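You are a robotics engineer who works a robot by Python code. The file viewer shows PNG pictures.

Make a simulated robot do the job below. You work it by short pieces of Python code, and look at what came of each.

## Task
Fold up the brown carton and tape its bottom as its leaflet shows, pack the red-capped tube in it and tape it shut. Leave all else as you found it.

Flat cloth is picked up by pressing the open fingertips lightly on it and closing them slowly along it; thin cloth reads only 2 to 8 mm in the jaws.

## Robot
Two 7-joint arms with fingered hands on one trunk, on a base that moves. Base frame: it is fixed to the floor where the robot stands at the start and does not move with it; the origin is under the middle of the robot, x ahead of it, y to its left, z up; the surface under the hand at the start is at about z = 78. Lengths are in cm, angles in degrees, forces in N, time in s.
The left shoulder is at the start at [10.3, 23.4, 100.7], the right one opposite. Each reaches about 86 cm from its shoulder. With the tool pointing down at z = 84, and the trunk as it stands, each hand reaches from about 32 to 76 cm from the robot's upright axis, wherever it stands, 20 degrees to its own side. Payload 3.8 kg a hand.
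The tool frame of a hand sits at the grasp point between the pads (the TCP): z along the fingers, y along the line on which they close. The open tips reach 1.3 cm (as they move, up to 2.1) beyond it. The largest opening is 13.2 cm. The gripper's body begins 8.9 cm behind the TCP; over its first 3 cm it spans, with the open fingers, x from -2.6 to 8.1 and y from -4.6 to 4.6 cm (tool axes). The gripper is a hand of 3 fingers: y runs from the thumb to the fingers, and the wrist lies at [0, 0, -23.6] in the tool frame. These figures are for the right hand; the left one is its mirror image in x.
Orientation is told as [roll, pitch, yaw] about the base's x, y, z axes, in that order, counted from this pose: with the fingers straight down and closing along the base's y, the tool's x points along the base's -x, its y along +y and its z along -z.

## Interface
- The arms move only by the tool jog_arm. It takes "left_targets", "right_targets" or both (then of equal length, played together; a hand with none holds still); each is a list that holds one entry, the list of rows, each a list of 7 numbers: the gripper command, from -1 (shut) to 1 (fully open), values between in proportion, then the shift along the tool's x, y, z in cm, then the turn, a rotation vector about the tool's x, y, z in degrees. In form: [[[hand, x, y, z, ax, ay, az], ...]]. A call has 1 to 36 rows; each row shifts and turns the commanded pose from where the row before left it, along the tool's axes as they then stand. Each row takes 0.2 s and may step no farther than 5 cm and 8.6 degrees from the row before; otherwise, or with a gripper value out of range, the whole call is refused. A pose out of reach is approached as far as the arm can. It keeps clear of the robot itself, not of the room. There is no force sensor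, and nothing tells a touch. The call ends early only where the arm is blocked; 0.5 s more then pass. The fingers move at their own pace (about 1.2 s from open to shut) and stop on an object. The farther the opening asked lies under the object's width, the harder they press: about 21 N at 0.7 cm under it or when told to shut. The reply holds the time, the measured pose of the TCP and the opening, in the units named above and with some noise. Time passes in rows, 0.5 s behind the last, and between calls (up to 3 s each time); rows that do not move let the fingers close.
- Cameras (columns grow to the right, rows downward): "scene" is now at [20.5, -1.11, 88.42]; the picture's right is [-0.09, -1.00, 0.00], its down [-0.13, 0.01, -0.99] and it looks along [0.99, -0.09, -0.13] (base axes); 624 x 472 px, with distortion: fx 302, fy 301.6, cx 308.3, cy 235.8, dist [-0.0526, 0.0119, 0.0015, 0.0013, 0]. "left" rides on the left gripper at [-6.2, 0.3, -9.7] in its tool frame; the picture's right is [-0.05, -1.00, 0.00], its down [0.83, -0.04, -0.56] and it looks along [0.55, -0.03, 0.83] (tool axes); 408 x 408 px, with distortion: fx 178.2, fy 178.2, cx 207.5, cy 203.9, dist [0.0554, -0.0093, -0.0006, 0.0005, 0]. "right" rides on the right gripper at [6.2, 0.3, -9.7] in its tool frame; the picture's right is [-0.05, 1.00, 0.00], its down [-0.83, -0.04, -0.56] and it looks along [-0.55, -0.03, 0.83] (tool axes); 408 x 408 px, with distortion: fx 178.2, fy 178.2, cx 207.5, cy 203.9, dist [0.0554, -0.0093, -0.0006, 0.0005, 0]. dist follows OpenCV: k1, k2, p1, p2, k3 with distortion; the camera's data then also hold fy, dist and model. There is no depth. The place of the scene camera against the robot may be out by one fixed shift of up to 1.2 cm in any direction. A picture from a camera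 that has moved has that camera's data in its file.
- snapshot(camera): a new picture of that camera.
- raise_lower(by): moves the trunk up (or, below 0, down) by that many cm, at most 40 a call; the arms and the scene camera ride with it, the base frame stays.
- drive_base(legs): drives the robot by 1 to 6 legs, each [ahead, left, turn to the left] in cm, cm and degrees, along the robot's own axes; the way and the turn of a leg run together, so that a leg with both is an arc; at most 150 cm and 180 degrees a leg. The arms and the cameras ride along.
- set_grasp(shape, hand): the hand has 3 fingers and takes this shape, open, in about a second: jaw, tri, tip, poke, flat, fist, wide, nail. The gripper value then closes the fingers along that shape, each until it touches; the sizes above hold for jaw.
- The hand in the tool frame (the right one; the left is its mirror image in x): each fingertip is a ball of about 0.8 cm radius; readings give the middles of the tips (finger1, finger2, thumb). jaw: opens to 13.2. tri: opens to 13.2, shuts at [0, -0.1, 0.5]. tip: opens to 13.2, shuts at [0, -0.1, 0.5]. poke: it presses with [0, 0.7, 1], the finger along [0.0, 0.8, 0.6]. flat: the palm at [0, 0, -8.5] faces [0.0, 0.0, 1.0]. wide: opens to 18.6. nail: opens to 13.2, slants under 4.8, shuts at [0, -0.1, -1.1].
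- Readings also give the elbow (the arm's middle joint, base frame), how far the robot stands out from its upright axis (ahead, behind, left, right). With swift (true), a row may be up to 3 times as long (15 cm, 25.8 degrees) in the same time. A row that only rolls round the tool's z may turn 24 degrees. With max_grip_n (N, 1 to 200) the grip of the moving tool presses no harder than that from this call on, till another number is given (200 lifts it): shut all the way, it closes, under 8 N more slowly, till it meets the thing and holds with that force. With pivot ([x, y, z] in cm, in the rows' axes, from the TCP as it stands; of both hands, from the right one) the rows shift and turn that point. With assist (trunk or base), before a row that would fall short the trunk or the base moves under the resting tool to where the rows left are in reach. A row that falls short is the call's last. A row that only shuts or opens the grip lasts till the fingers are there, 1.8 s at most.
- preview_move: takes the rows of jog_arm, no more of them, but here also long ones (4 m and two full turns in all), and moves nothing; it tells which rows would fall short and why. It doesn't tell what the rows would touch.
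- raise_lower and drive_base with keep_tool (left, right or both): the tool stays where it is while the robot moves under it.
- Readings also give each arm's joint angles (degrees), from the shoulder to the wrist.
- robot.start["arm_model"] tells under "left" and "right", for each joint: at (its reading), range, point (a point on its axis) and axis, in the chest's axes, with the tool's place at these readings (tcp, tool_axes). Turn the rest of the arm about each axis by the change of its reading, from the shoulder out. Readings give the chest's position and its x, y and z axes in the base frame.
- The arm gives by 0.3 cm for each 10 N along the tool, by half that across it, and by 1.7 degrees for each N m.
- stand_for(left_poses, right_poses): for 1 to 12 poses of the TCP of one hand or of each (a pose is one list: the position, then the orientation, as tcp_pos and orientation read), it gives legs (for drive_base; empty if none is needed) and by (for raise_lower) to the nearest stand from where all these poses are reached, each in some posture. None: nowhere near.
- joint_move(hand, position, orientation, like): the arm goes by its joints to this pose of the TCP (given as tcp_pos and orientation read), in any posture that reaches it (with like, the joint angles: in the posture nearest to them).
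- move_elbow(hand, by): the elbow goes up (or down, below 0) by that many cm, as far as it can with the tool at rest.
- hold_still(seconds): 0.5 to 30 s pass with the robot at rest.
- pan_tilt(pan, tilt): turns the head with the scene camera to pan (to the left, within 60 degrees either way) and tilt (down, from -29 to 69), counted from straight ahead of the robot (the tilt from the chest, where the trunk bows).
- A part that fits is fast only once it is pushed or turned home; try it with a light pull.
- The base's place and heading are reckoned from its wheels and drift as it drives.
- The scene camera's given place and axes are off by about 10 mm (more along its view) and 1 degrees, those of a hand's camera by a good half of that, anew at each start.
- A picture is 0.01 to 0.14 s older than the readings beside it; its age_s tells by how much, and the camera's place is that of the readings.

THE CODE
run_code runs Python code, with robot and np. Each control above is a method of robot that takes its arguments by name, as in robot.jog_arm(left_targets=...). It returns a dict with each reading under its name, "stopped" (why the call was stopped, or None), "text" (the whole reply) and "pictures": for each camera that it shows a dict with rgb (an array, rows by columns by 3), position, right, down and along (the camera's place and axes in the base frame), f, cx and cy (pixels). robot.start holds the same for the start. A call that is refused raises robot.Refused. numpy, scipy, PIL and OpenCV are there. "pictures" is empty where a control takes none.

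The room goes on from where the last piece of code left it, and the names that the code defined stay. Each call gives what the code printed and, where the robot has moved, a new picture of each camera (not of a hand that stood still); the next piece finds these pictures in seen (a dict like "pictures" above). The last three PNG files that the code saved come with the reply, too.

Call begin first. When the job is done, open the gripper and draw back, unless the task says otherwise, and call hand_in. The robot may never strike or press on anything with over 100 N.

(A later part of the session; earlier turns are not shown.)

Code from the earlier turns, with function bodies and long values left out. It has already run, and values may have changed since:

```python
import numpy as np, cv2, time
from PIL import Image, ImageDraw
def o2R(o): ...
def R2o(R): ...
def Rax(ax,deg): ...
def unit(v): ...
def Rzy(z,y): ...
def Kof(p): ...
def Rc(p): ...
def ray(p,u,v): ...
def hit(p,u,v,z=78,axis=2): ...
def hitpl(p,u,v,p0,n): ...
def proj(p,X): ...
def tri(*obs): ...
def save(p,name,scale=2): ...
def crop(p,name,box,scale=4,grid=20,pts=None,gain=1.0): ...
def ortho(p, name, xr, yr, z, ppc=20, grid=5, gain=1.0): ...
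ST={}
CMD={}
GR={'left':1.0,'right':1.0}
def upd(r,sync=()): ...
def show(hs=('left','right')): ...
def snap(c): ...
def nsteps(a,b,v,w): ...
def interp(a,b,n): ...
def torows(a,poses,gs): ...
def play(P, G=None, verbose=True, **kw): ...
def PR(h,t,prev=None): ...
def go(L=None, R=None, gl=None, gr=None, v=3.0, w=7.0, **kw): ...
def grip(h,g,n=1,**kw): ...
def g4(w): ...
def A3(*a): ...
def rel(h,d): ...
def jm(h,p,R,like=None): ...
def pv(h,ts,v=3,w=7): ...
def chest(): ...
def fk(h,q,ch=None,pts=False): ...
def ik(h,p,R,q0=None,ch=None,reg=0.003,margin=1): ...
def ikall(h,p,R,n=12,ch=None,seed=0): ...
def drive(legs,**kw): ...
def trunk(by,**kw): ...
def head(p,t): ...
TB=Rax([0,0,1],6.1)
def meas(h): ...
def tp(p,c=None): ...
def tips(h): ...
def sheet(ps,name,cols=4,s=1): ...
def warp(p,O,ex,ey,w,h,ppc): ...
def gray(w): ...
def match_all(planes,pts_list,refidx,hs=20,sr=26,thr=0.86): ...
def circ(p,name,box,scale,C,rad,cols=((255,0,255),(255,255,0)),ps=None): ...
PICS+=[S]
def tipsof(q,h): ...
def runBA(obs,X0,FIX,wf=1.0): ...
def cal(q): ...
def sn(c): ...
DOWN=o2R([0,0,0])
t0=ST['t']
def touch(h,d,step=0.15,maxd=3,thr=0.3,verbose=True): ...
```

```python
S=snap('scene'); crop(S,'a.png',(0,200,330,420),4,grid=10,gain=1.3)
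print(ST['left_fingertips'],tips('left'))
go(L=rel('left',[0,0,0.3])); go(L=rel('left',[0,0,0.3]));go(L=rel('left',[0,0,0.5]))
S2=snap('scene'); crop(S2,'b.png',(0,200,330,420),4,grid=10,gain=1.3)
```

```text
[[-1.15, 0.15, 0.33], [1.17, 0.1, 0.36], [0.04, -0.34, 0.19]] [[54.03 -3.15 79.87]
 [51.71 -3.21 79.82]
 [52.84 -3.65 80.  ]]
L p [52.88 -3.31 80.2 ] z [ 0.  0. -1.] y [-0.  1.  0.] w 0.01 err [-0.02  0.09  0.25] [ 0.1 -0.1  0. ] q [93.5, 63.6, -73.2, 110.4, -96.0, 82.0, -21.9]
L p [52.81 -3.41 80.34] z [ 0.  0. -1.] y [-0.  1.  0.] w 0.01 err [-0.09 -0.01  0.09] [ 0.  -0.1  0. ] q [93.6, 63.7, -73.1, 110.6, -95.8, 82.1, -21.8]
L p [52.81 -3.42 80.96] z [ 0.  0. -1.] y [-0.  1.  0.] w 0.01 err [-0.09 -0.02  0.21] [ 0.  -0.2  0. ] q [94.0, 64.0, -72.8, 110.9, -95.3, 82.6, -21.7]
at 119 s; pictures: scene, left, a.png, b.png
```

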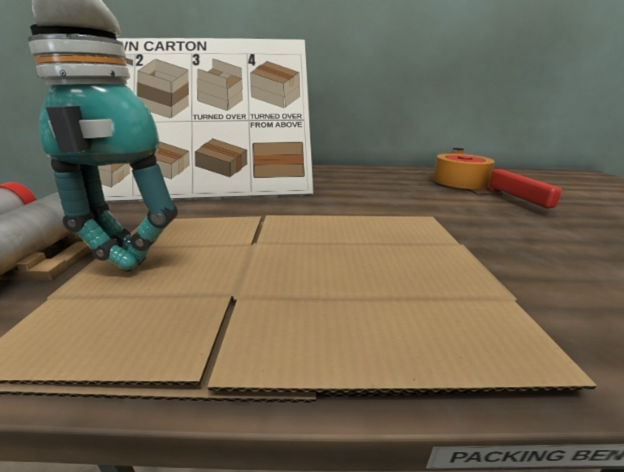

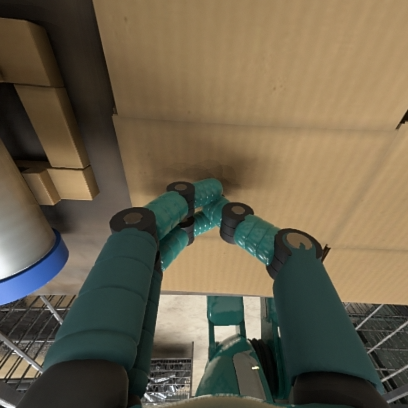

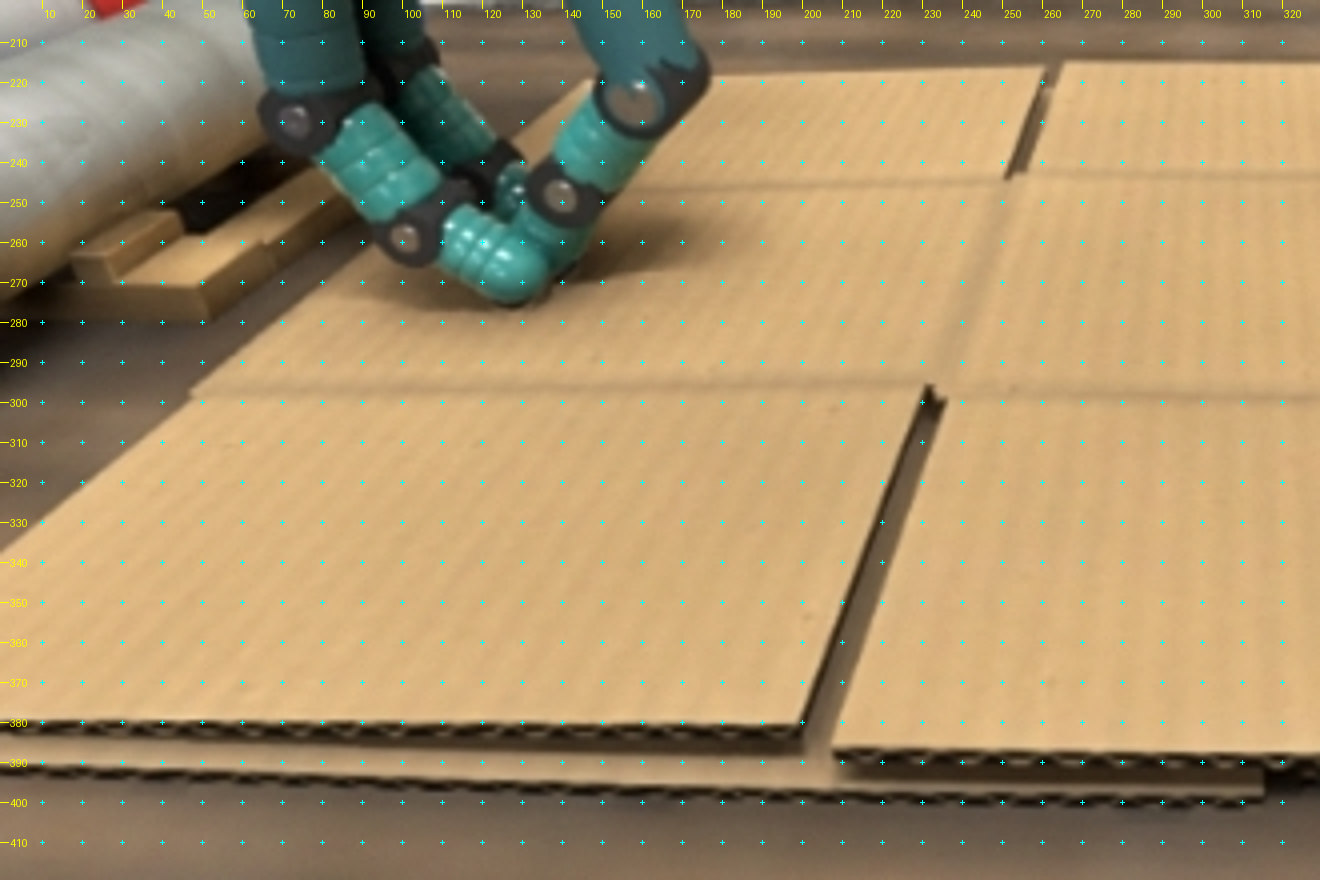

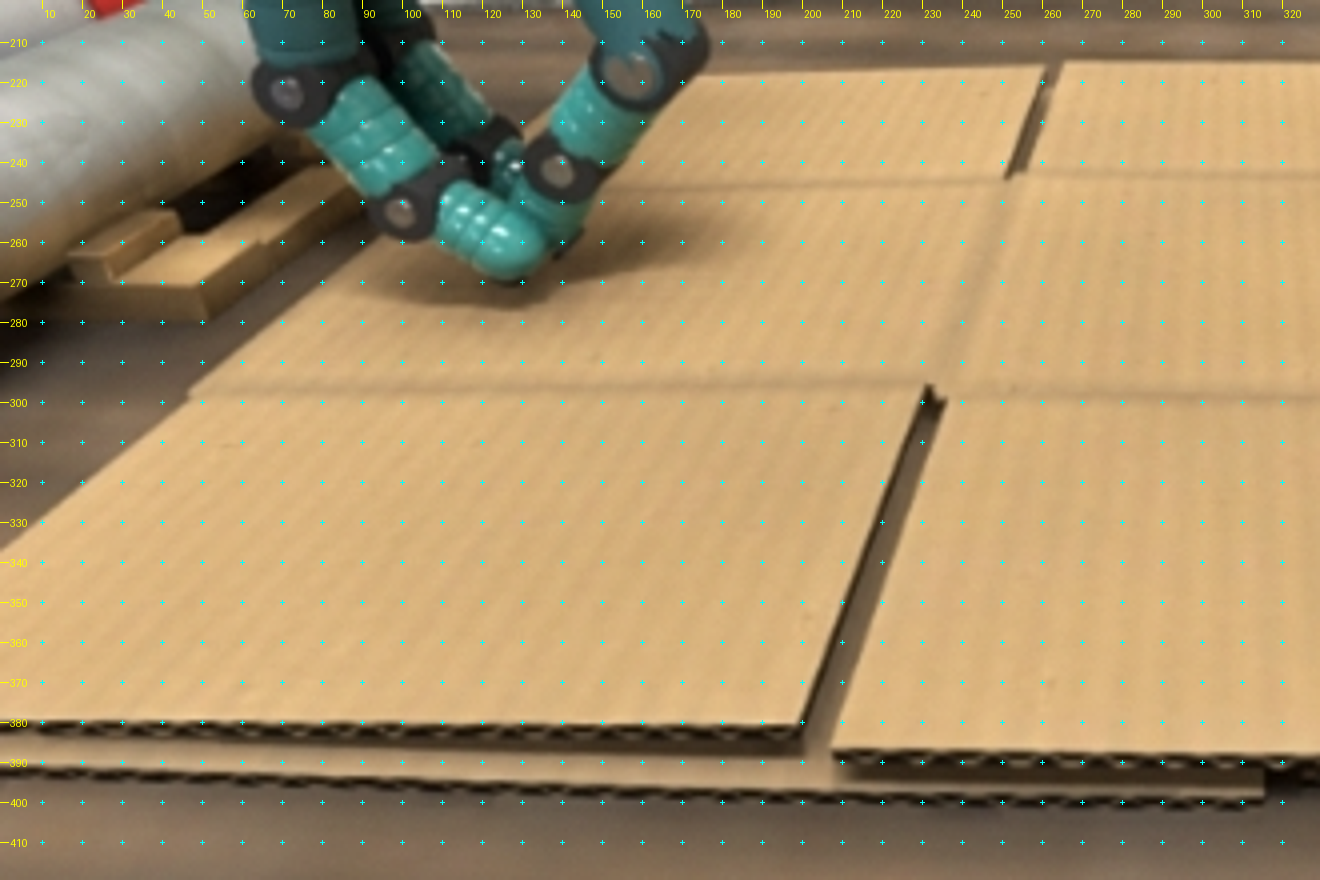

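```python
go(L=[rel('left',[0,0,8]),(A3(50,-20,91),DOWN)]); head(0,15)
def side(p,h,ppc=14):
    P,R=meas(h); O=P+R[:,1]*12+R[:,2]*(-16)
    w=warp(p,O,-R[:,1],R[:,2],24,20,ppc); im=Image.fromarray(w); d=ImageDraw.Draw(im)
    for a in range(0,24,2):
        for b in range(0,20,2): d.ellipse([a*ppc-1,b*ppc-1,a*ppc+1,b*ppc+1],fill=(255,255,0) if (a==12 or b==16) else (255,0,255))
    return {'rgb':np.array(im)}
ims=[]
for w in [2,4,7,10,13.2]:
    t0=ST['t']; grip('left',g4(w),verbose=False); print(w,ST['t']-t0,ST['left_width'],ST['left_fingertips']); ims.append(side(snap('scene'),'left'))
def shape(h,s):
    r=upd(robot.set_grasp(shape=s,hand=h)); GR[h]=1.0; print(s,ST[h+'_width'],ST[h+'_fingertips'])
for s_ in ['flat','poke','fist','wide','nail','tip','tri']:
    shape('left',s_); ims.append(side(snap('scene'),'left'))
shape('left','jaw')
sheet(ims,'a.png',4,1.15)
```

```text
L p [ 49.9  -20.18  91.14] z [ 0.  0. -1.] y [-0.  1.  0.] w 0.01 err [-0.1  -0.18  0.14] [ 0.1 -0.1  0. ] q [110.8, 40.9, -69.7, 103.5, -86.4, 93.6, -3.0]
2 1.0 2.01 [[-1.24, 1.72, 0.56], [1.23, 1.78, 0.41], [-0.04, -1.94, 0.39]]
4 0.7999999999999972 3.97 [[-1.28, 2.83, 0.45], [1.2, 2.69, 0.52], [-0.04, -2.9, 0.39]]
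7 0.7999999999999972 6.88 [[-1.2, 4.1, 0.5], [1.23, 4.25, 0.46], [-0.01, -4.37, 0.4]]
10 1.0 9.94 [[-1.23, 5.83, 0.5], [1.21, 5.83, 0.67], [-0.03, -5.95, 0.41]]
13.2 1.0 13.1 [[-1.19, 7.32, 0.61], [1.18, 7.41, 0.48], [0.0, -7.53, 0.4]]
flat 0.02 [[-1.19, 2.51, 1.6], [1.27, 2.38, 1.55], [-0.05, 2.27, 0.05]]
poke 0.02 [[-1.18, 1.52, -1.85], [1.22, 1.41, -1.81], [0.01, 2.81, -1.32]]
fist 0.02 [[-1.24, -3.51, -7.45], [1.2, -3.56, -7.55], [-0.02, 0.86, -0.43]]
wide 6.26 [[-1.15, -5.4, -5.58], [1.26, -5.52, -5.54], [0.0, -5.71, 1.01]]
nail 5.81 [[-1.16, -5.9, -5.31], [1.09, -5.88, -5.28], [-0.04, -5.9, 1.08]]
tip 5.81 [[-1.21, -5.73, -5.25], [1.15, -5.81, -5.27], [0.0, -5.78, 1.05]]
tri 5.81 [[-1.21, -5.73, -5.25], [1.15, -5.81, -5.27], [0.0, -5.78, 1.05]]
jaw 5.81 [[-1.21, -5.73, -5.25], [1.15, -5.81, -5.27], [0.0, -5.78, 1.05]]
at 136 s; pictures: scene, left, a.png
```

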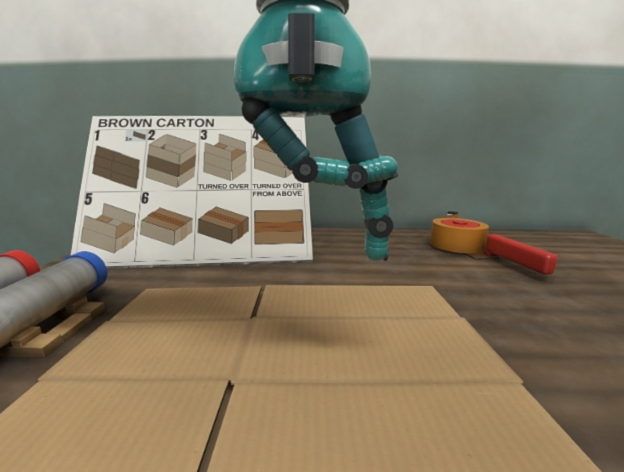

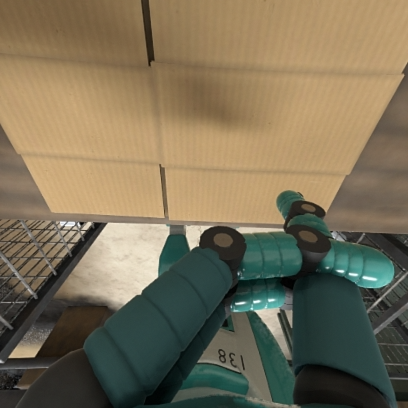

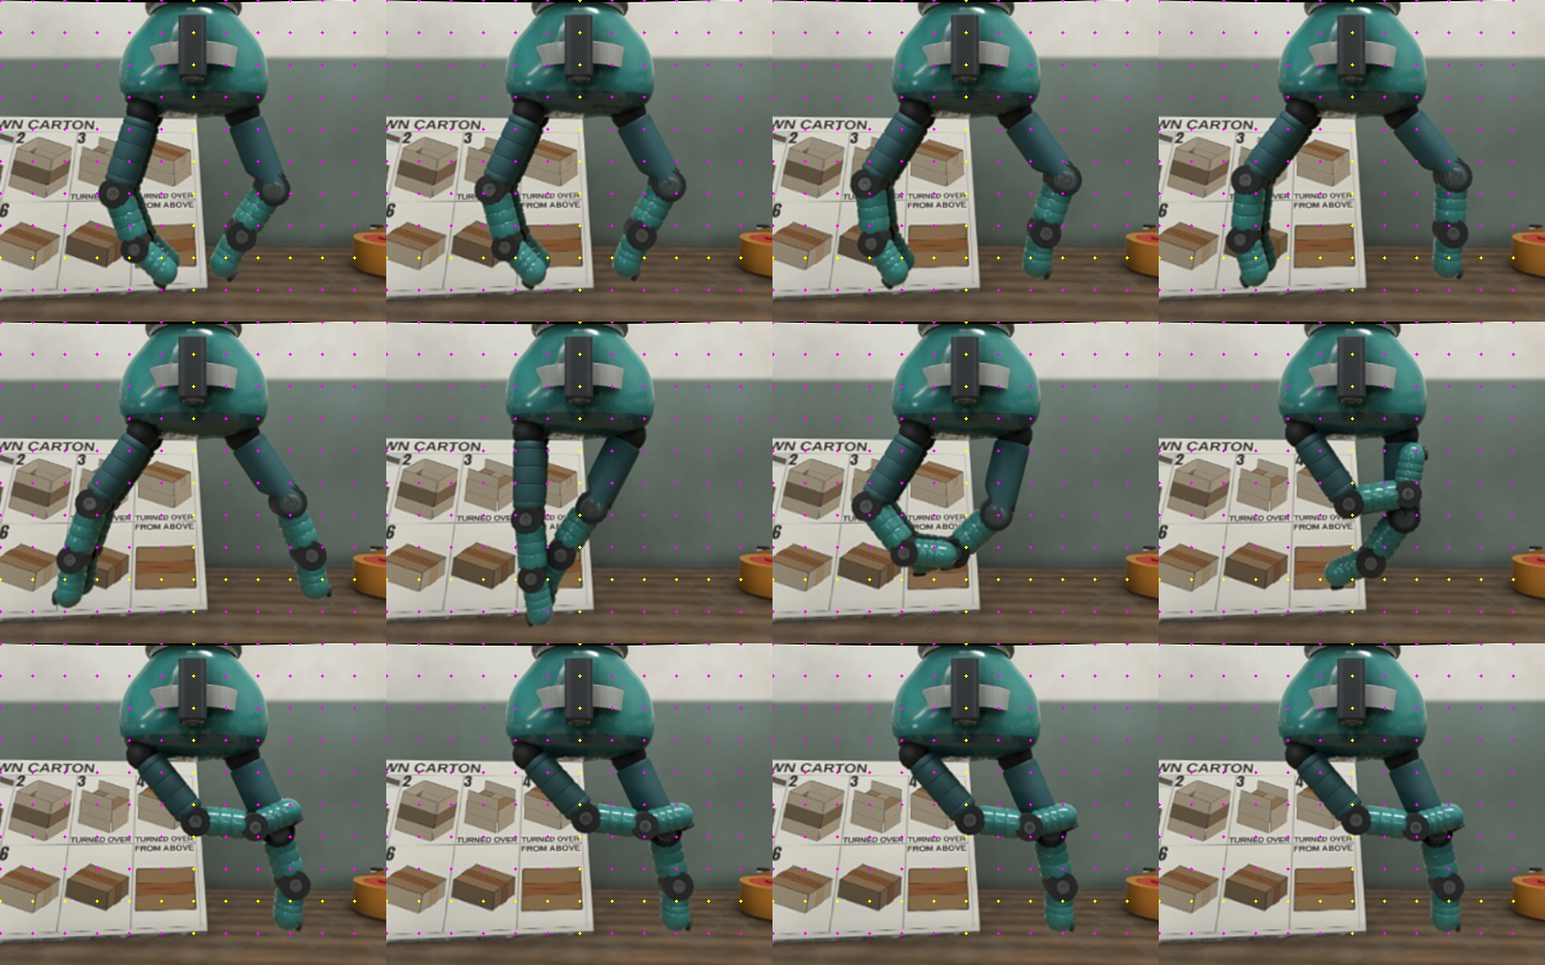

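```python
ims=[]
for s_ in ['fist','flat']:
    shape('left',s_); upd(robot.hold_still(seconds=1.5)); print(ST['left_fingertips']); ims.append(side(snap('scene'),'left'))
sheet(ims,'a.png',4,1.15)
```

```text
fist 0.03 [[-1.18, -3.59, -7.57], [1.17, -3.5, -7.57], [0.05, 1.17, -0.58]]
[[-1.19, -3.34, -7.72], [1.31, -3.48, -7.76], [0.05, 1.19, -0.75]]
flat 12.61 [[-1.16, -3.11, -0.54], [1.24, -3.3, -0.6], [0.0, 2.3, 0.16]]
[[-1.14, -2.49, -0.01], [1.2, -2.89, -0.32], [0.02, 2.27, 0.24]]
at 143 s; pictures: scene, left, a.png
```

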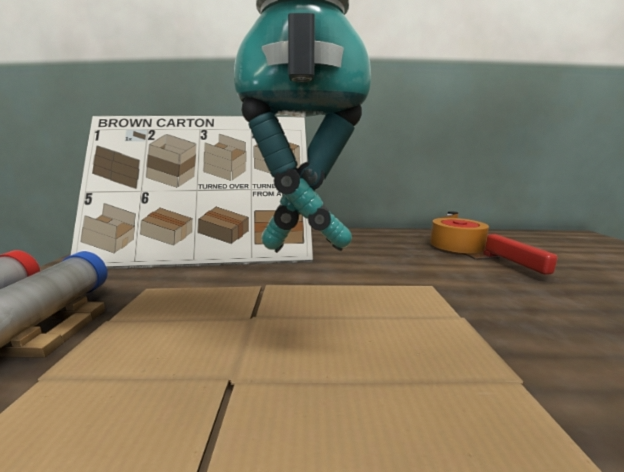

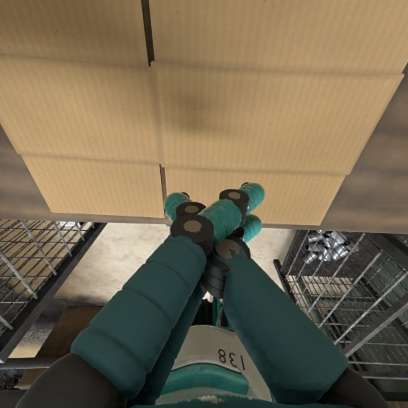

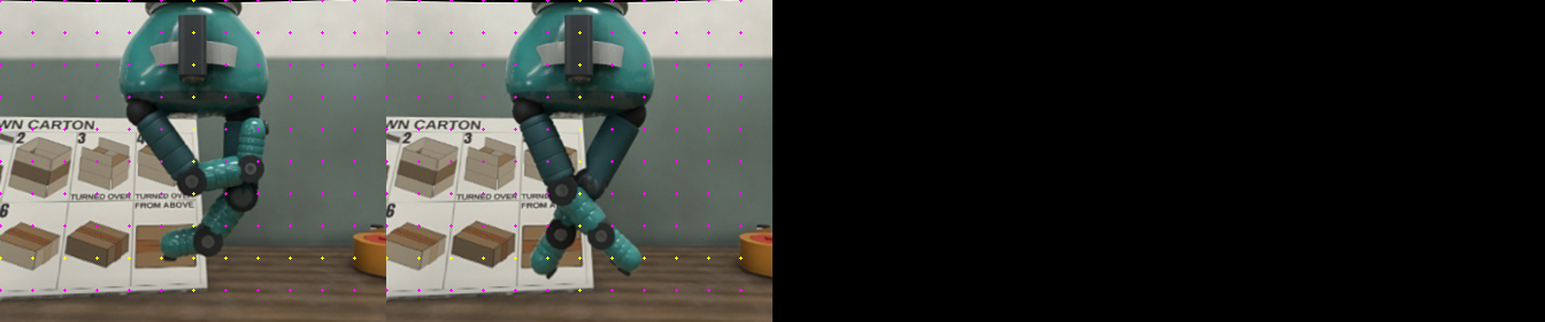

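```python
upd(robot.hold_still(seconds=4)); print(ST['left_fingertips'])
shape('left','jaw'); upd(robot.hold_still(seconds=2)); print(ST['left_fingertips'],ST['left_width'])
```

```text
[[-1.16, -2.61, -0.07], [1.18, -2.52, 0.03], [-0.02, 2.24, 0.04]]
jaw 0.0 [[-1.17, -1.76, 0.15], [1.2, -1.73, 0.05], [-0.02, 2.51, -0.23]]
[[-1.15, -1.82, -0.16], [1.21, -1.8, -0.2], [-0.02, 2.51, -0.23]] 0.0
at 150 s; pictures: scene, left
```

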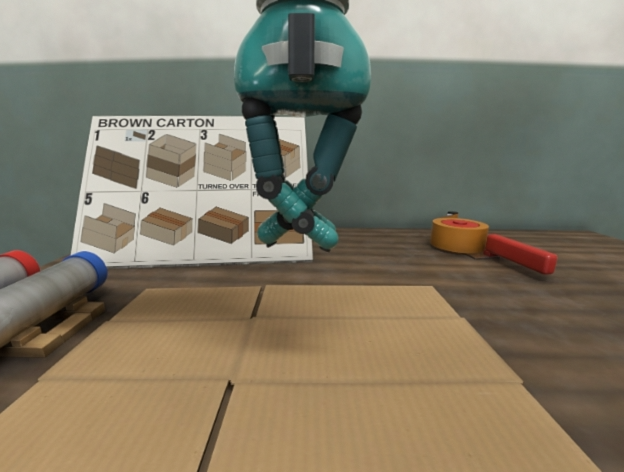

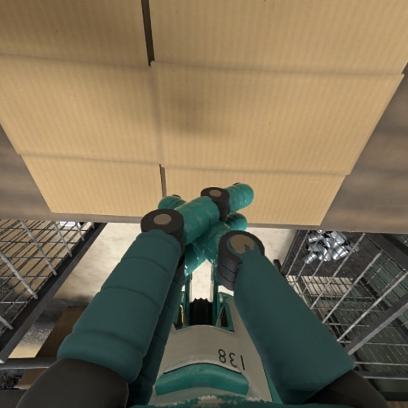

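```python
def ft(h='left'): print(ST['t'],ST[h+'_width'],ST[h+'_fingertips'])
grip('left',1,n=5,verbose=False); ft()
shape('left','wide'); upd(robot.hold_still(seconds=2)); ft()
```

```text
153.8 0.0 [[-1.15, -1.82, -0.16], [1.22, -1.69, 0.03], [0.04, 2.59, -0.34]]
wide 16.01 [[-1.22, 9.45, -0.6], [1.19, 8.67, -0.07], [0.07, -8.87, -0.4]]
157.0 18.54 [[-1.14, 10.13, -1.11], [1.19, 10.11, -1.17], [0.04, -10.19, -1.56]]
at 157 s; pictures: scene, left
```

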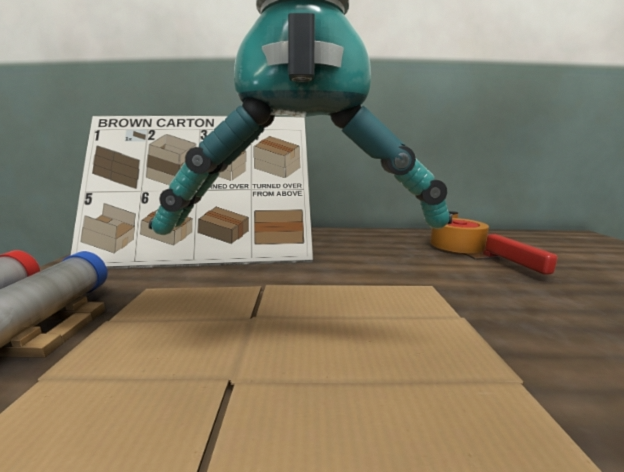

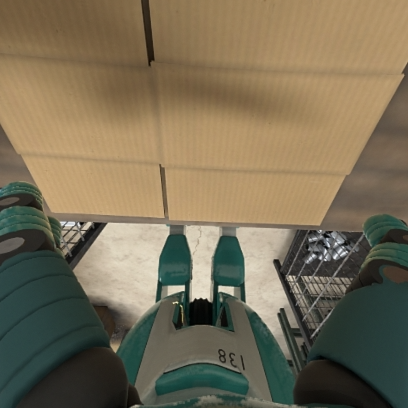

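```python
shape('left','jaw'); grip('left',1,verbose=False); ft()
ortho(PICS[-3],'a.png',(36,72),(-20,16),78.5,ppc=28,grid=2)
# finger outline model (tool y,z) by opening
FW=[0,2,4,7,10,13.2]
FING=np.array([[(4.3,-3.9),(2.6,-.6),(.2,.35)],[(4.9,-4),(3.6,-.7),(1.75,.5)],[(5.5,-4.3),(4.4,-.8),(2.75,.5)],[(6.2,-4.6),(5.8,-.9),(4.2,.5)],[(6.6,-4.8),(6.9,-1.1),(5.8,.55)],[(6.4,-4.7),(7.6,-1.2),(7.4,.5)]])
THUM=np.array([[(-4.2,-4.2),(-1.7,-1.3),(-.3,.2)],[(-5,-4.3),(-3,-1.3),(-1.9,.4)],[(-5.6,-4.5),(-3.8,-1.4),(-2.9,.4)],[(-6.2,-4.8),(-5,-1.4),(-4.37,.4)],[(-6.2,-5),(-5.9,-1.5),(-5.95,.4)],[(-6,-4.8),(-7.2,-1.5),(-7.5,.4)]])
def at(pt,tool,R): return (np.array(pt,float)-R@np.array(tool,float),R)
TH=A3(0,-7.5,0.4); FI=A3(0,7.4,0.5)
```

```text
jaw 13.21 [[-1.28, 7.46, 0.47], [1.24, 7.48, 0.46], [0.01, -7.61, 0.42]]
158.2 13.21 [[-1.2, 7.36, 0.44], [1.21, 7.39, 0.41], [-0.04, -7.53, 0.42]]
at 158 s; pictures: scene, left, a.png
```

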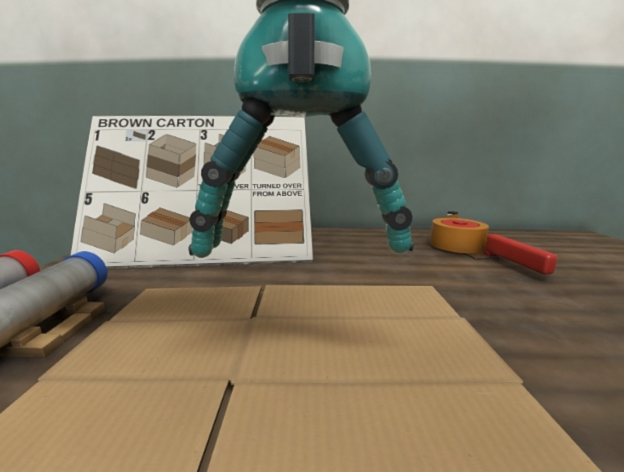

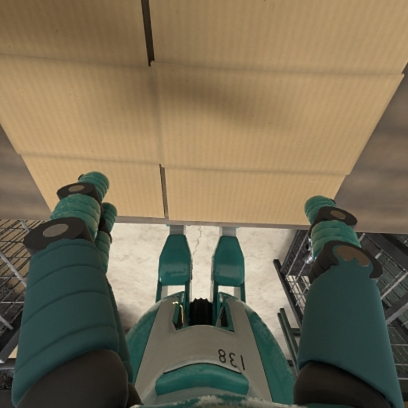

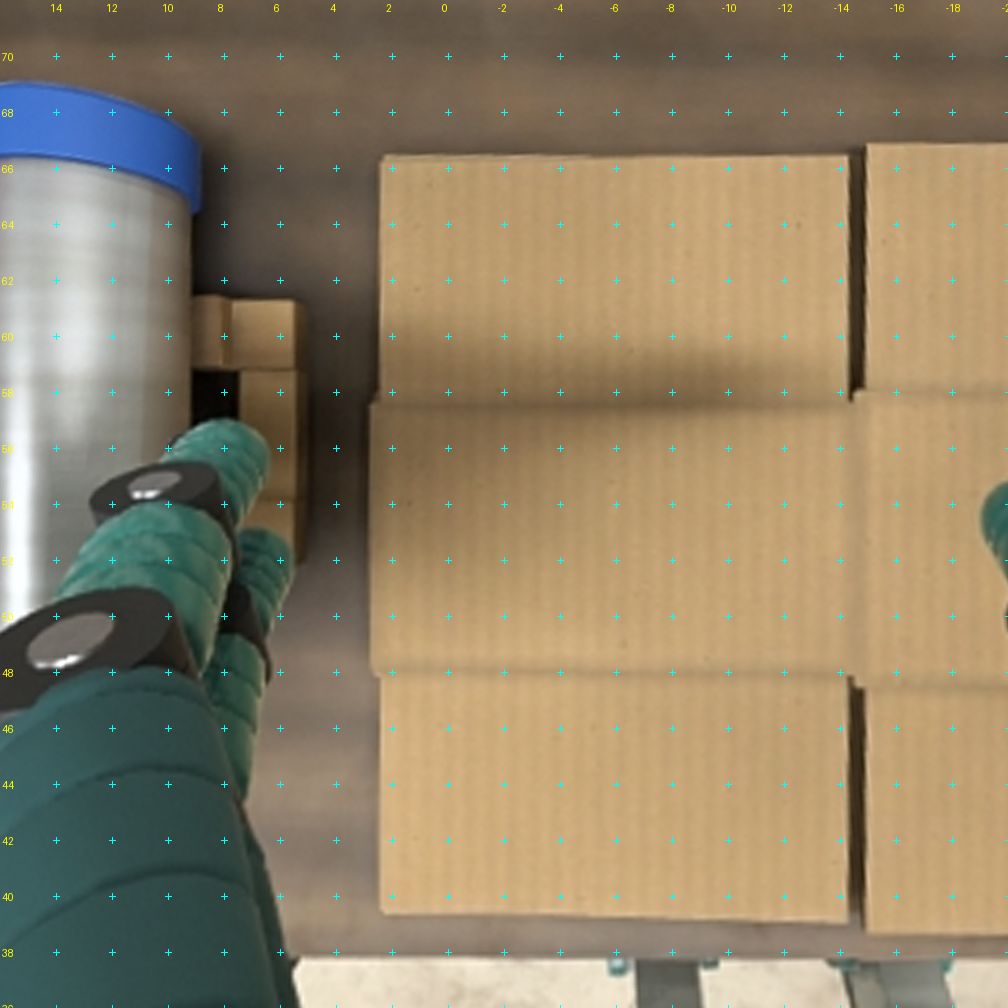

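```python
Rl=o2R([8,0,0]); head(-5,28)
go(L=[at((52.8,-18,84),TH,Rl),at((52.8,-18,80.5),TH,Rl)],verbose=False)
touch('left',[0,0,-1],maxd=1.2,thr=0.3); print(tips('left'))
go(L=rel('left',[0.3,-4,0]),v=1); print(tips('left'))
```

```text
touch [0.11, 0.14, 0.19, 0.25, 0.36] [ 52.79 -10.7   81.55]
[[ 53.98  -3.35  82.11]
 [ 51.57  -3.32  82.13]
 [ 52.83 -18.11  80.13]]
L p [ 52.96 -14.57  81.6 ] z [ 0.    0.13 -0.99] y [-0.    0.99  0.13] w 13.11 err [-0.14  0.05  0.41] [-0.4 -0.2 -0. ] q [103.7, 41.6, -77.9, 99.0, -95.9, 91.3, -9.8]
[[ 54.16  -7.22  82.14]
 [ 51.75  -7.2   82.17]
 [ 53.   -21.98  80.19]]
at 165 s; pictures: scene, left
```

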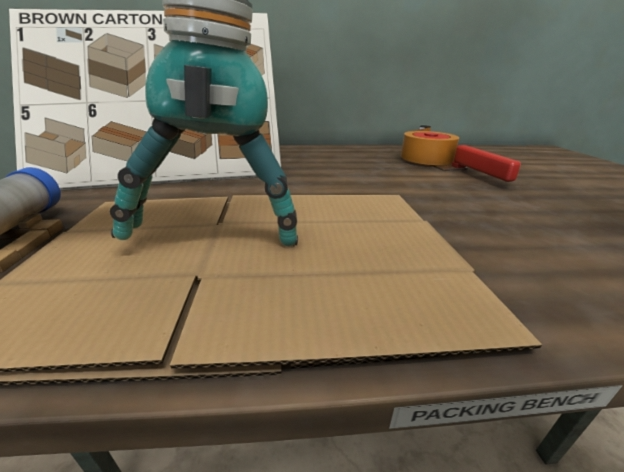

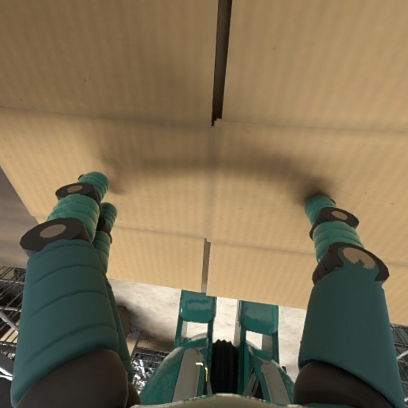

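```python
Rl=o2R([-10,0,0])
go(L=[rel('left',[0,0,4]),at((52.8,3.85,85),FI,Rl),at((52.8,3.85,81),FI,Rl)])
print(tips('left'))
P=snap('left'); ortho(P,'a.png',(44,64),(-6,14),78.7,ppc=40,grid=2)
```

```text
L p [52.82 -3.32 82.84] z [ 0.   -0.18 -0.98] y [ 0.    0.98 -0.18] w 13.19 err [0.02 0.03 0.06] [-0.1 -0.1 -0.1] q [90.8, 70.2, -67.9, 112.3, -88.8, 75.8, -28.0]
[[ 54.04   3.85  81.12]
 [ 51.63   3.89  81.14]
 [ 52.85 -10.8   83.75]]
at 167 s; pictures: scene, left, a.png
```

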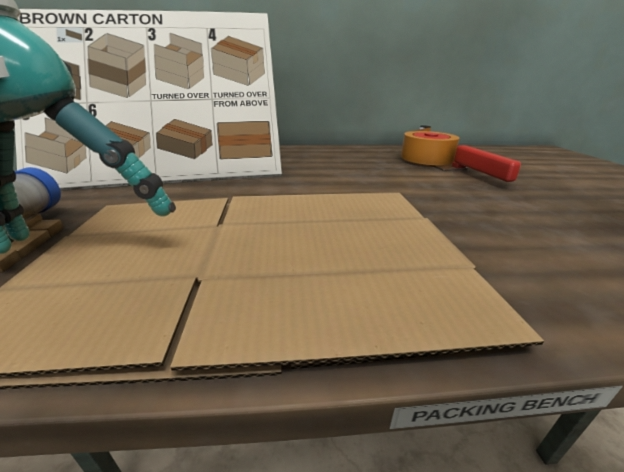

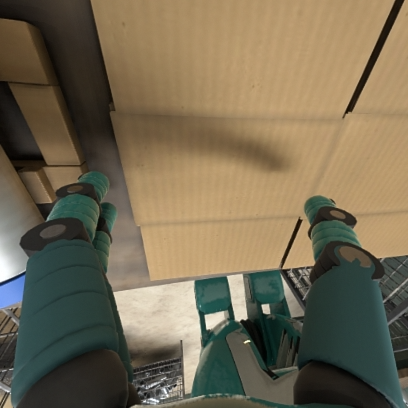

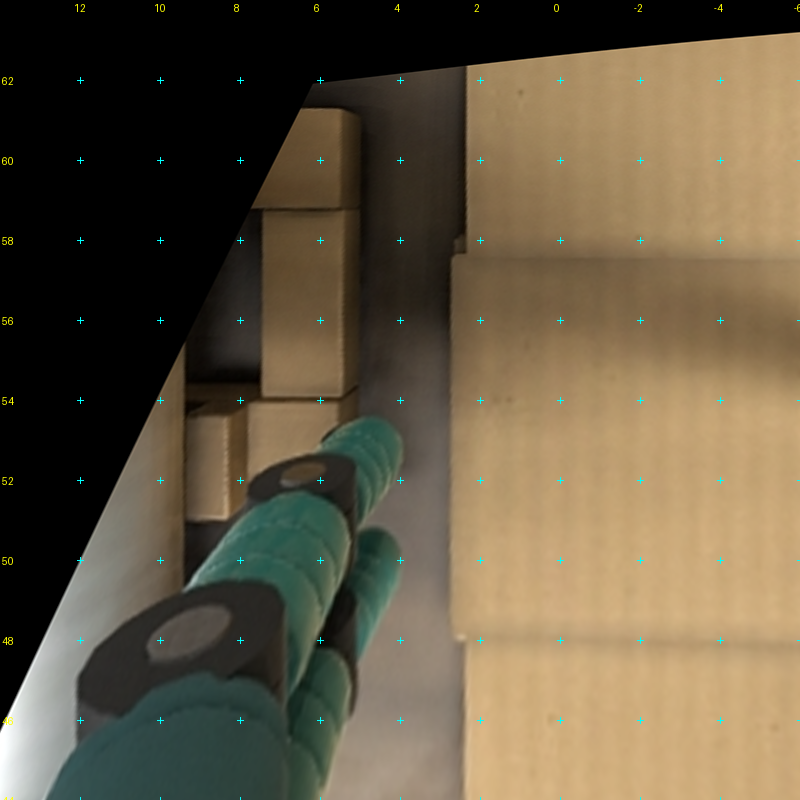

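```python
go(L=at((52.8,3.8,78.95),FI,Rl),v=1); print(tips('left'))
go(L=rel('left',[0,-6,0]),v=1); print(tips('left'))
```

```text
L p [52.74 -3.29 80.8 ] z [ 0.   -0.17 -0.98] y [ 0.    0.98 -0.17] w 13.19 err [-0.06  0.11  0.07] [-0.  -0.2 -0.1] q [88.9, 69.2, -68.8, 111.8, -91.2, 74.0, -28.0]
[[ 53.96   3.88  79.09]
 [ 51.55   3.91  79.11]
 [ 52.76 -10.78  81.69]]
L p [52.75 -9.2  81.  ] z [ 0.   -0.17 -0.99] y [ 0.    0.99 -0.17] w 13.12 err [-0.05  0.2   0.27] [ 0.2 -0.1 -0.2] q [93.0, 60.4, -71.0, 109.9, -93.4, 75.4, -20.4]
[[ 53.97  -2.02  79.32]
 [ 51.56  -1.98  79.34]
 [ 52.76 -16.69  81.87]]
at 169 s; pictures: scene, left
```

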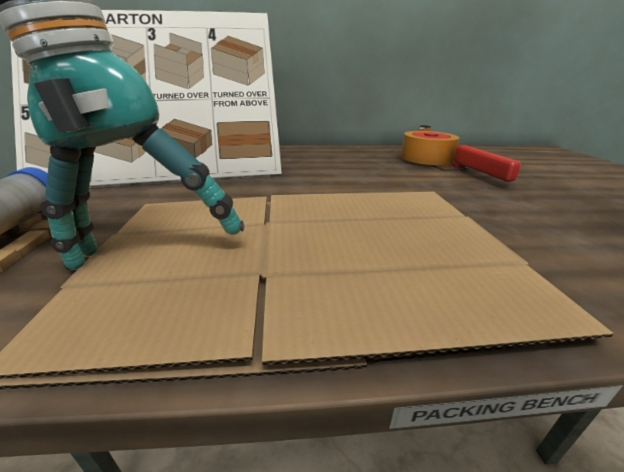

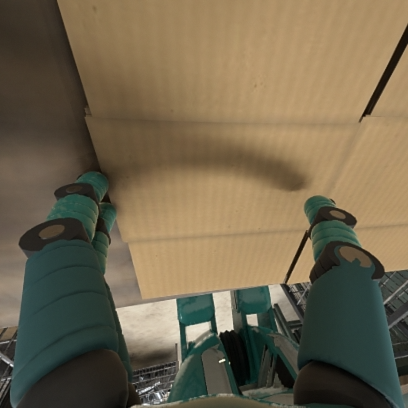

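```python
go(L=[rel('left',[0,0.3,-0.2]),rel('left',[0,-14,-0.2])],v=1); print(tips('left'))
go(L=[rel('left',[0,1,0.3]),rel('left',[0,1,12])])
drive([[0,-14,0]]); print(TB@A3(*ST['robot x, y, heading'][:2],0))
head(0,28)
go(L=(A3(55,-22,100),o2R([0,-25,0])),R=(A3(46,-56,98),o2R([0,0,0])),gr=1)
ortho(snap('left'),'a.png',(34,72),(-65,-10),79.0,ppc=24,grid=2)
ortho(snap('right'),'b.png',(34,72),(-65,-10),79.3,ppc=24,grid=2)
```

```text
L p [ 52.59 -23.44  80.66] z [ 0.   -0.17 -0.99] y [ 0.    0.99 -0.17] w 13.12 err [-0.21 -0.04  0.13] [ 0.2 -0.2 -0.2] q [99.3, 37.5, -72.8, 97.2, -97.3, 78.3, -9.6]
[[ 53.85 -16.07  78.85]
 [ 51.41 -16.23  78.99]
 [ 52.6  -30.94  81.53]]
L p [ 52.53 -22.25  92.64] z [ 0.   -0.17 -0.99] y [ 0.    0.99 -0.17] w 13.11 err [-0.27  0.15  0.11] [ 0.1 -0.1 -0.2] q [109.6, 42.4, -66.2, 99.4, -85.5, 87.2, -8.9]
None [] [1.98, -34.65, -6.3] [55.7, 28.0, 36.6, 61.6]
[  5.65 -34.24   0.  ]
L p [ 55.01 -21.74  99.88] z [ 0.42  0.   -0.91] y [-0.  1.  0.] w 13.11 err [ 0.01  0.26 -0.12] [ 0.3 -0.   0. ] q [116.5, 66.9, -65.1, 123.3, -96.4, 93.0, -7.1]
R p [ 45.95 -55.89  97.82] z [ 0. -0. -1.] y [ 0.  1. -0.] w 13.05 err [-0.05  0.11 -0.18] [-0.1 -0.2 -0. ] q [112.3, 82.2, -63.7, 125.0, 109.4, -95.7, -19.3]
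at 180 s; pictures: scene, right, left, a.png, b.png
```

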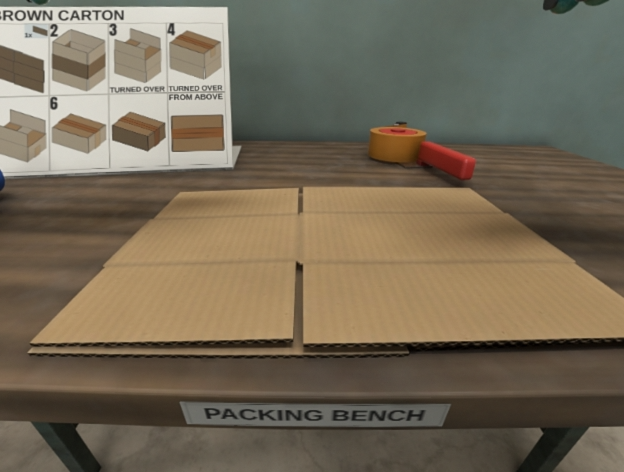

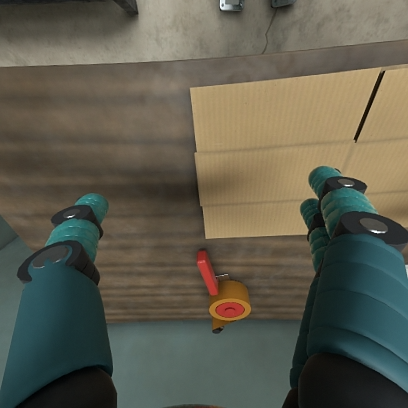

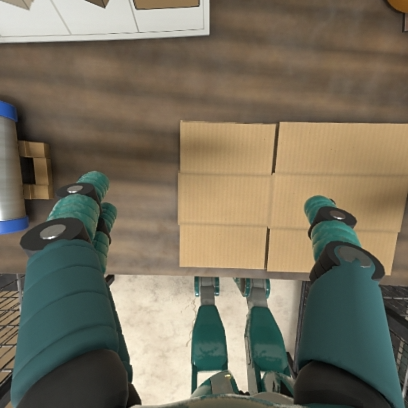

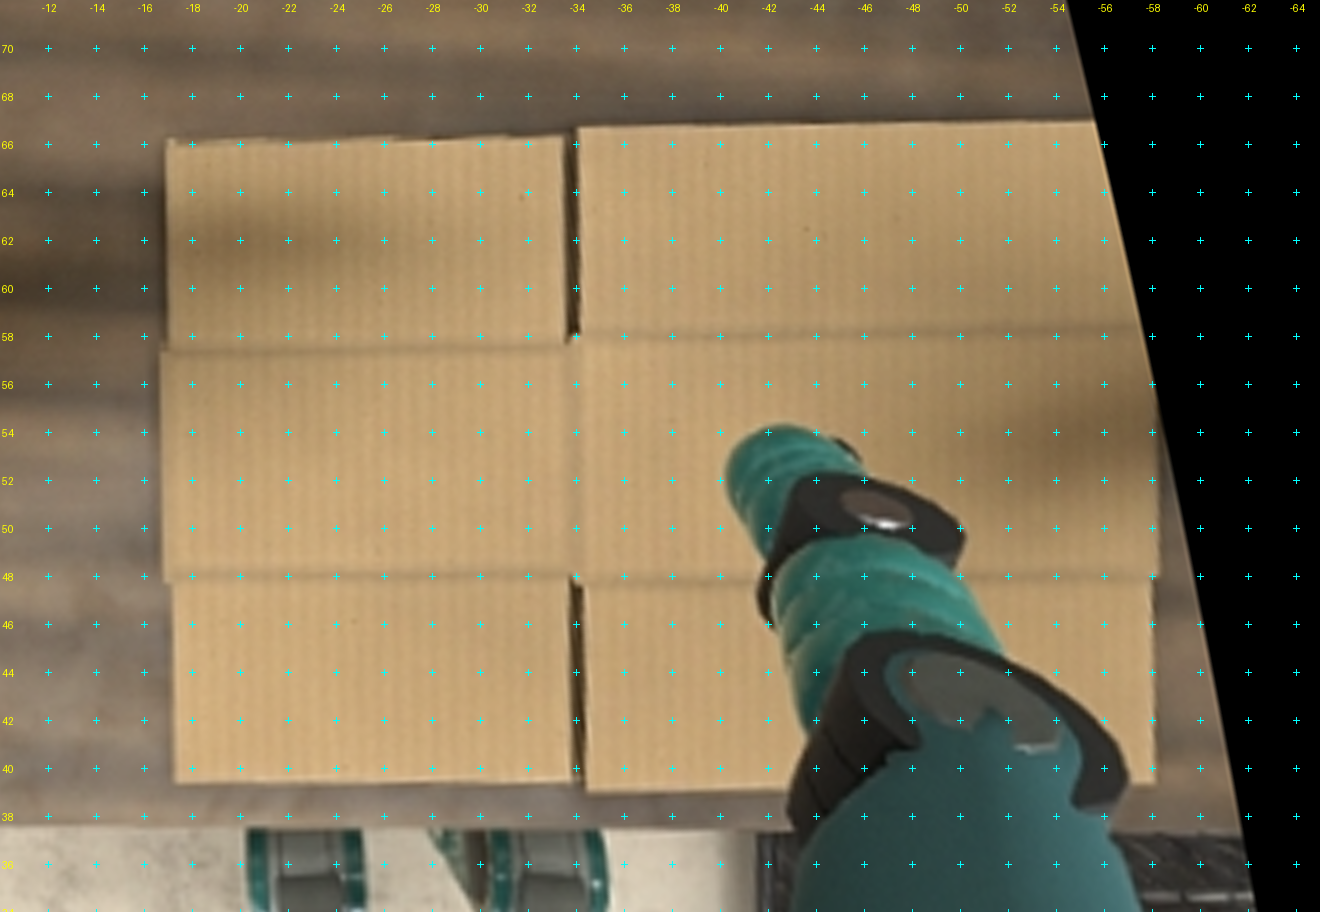

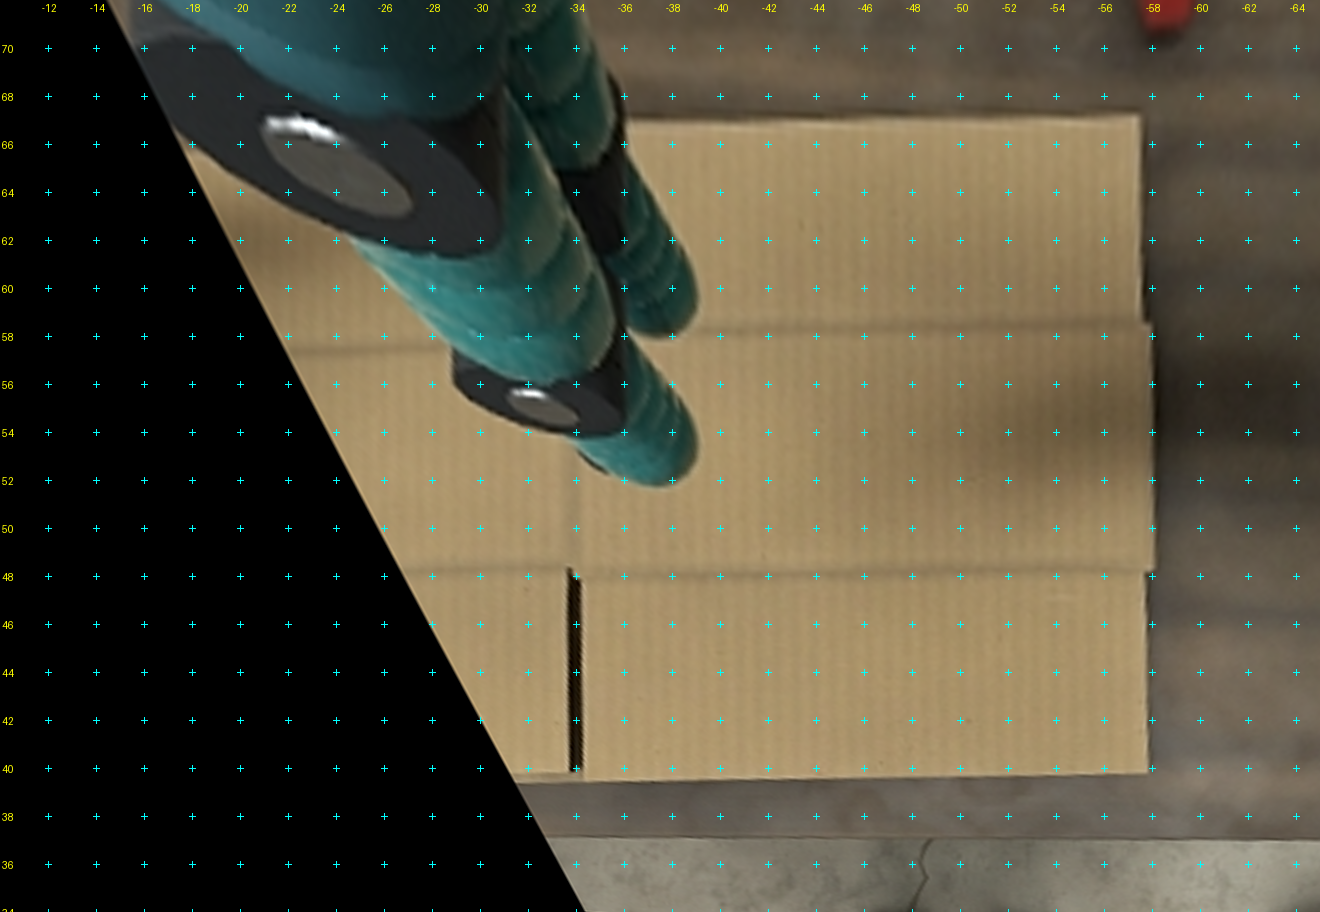

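```python
shape('left','wide'); upd(robot.hold_still(seconds=1.5)); ft('left')
grip('right',g4(0.6),verbose=False); upd(robot.hold_still(seconds=1)); ft('right')
THW=np.array(ST['left_fingertips'][2]); THR=np.array(ST['right_fingertips'][2])
Rl=o2R([10,0,0]); Rr=o2R([42,0,0])
go(L=[at((52.7,-15,86),THW,Rl),at((52.7,-15,79.1),THW,Rl)],R=[at((53.1,-65,88),THR,Rr),at((53.1,-65,81),THR,Rr)],v=2)
touch('left',[0,0,-1],maxd=0.6,thr=0.12); print(tips('left'),tips('right'))
```

```text
wide 18.53 [[-1.17, 10.12, -1.22], [1.18, 10.21, -1.18], [0.01, -10.15, -1.51]]
182.2 18.53 [[-1.17, 10.12, -1.22], [1.26, 10.24, -1.33], [0.01, -10.27, -1.65]]
186.1 0.51 [[1.26, 1.04, 0.48], [-1.23, 1.01, 0.54], [0.02, -1.15, 0.36]]
L p [52.67 -4.39 79.21] z [ 0.    0.17 -0.98] y [0.   0.98 0.17] w 18.53 err [-0.04  0.21 -0.05] [-0.  -0.1 -0.2] q [92.5, 76.9, -78.3, 111.7, -98.9, 82.9, -32.3]
R p [ 53.14 -64.15  82.06] z [ 0.    0.67 -0.74] y [-0.    0.74  0.67] w 0.51 err [0.02 0.24 0.02] [ 0.  -0.1  0.1] q [72.2, 90.8, -66.7, 94.9, 138.6, -58.8, -89.1]
touch [0.04, 0.01, -0.03, 0.05] [52.69 -4.34 78.71]
[[ 53.88   5.45  81.55]
 [ 51.45   5.56  81.68]
 [ 52.67 -14.78  78.65]] [[ 51.94 -62.99  82.46]
 [ 54.31 -63.    82.42]
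 [ 53.11 -64.76  81.02]]
at 192 s; pictures: scene, right, left
```

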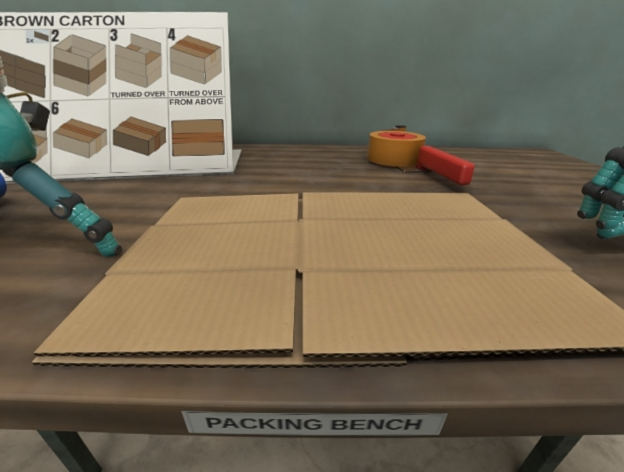

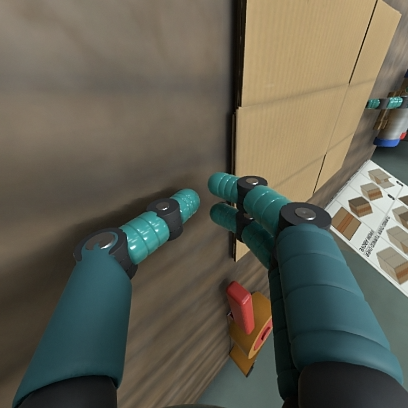

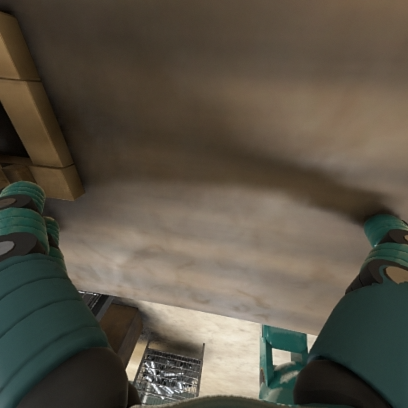

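```python
touch('left',[0,0,-1],maxd=0.3,thr=0.15); print(tips('left')[2]); ft('left')
go(L=rel('left',[0,-4.2,0]),v=1); print(tips('left')[2]); ft('left')
head(-12,30)
P=snap('right'); ortho(P,'a.png',(44,62),(-70,-52),79.3,ppc=40,grid=2)
```

```text
touch [0.18, 0.31] [52.78 -4.54 78.67]
[ 52.69 -14.88  78.67]
193.5 18.47 [[-1.17, 10.12, -1.22], [1.26, 10.24, -1.33], [0.04, -10.22, -1.58]]
L p [52.74 -8.56 78.6 ] z [ 0.    0.15 -0.99] y [0.   0.99 0.15] w 18.53 err [0.03 0.24 0.24] [-1.3 -0.1 -0.1] q [92.7, 71.5, -77.6, 111.7, -99.5, 84.0, -27.2]
[ 52.71 -18.99  78.51]
195.0 18.53 [[-1.17, 10.12, -1.22], [1.26, 10.24, -1.33], [0.01, -10.32, -1.49]]
at 196 s; pictures: scene, left, a.png
```

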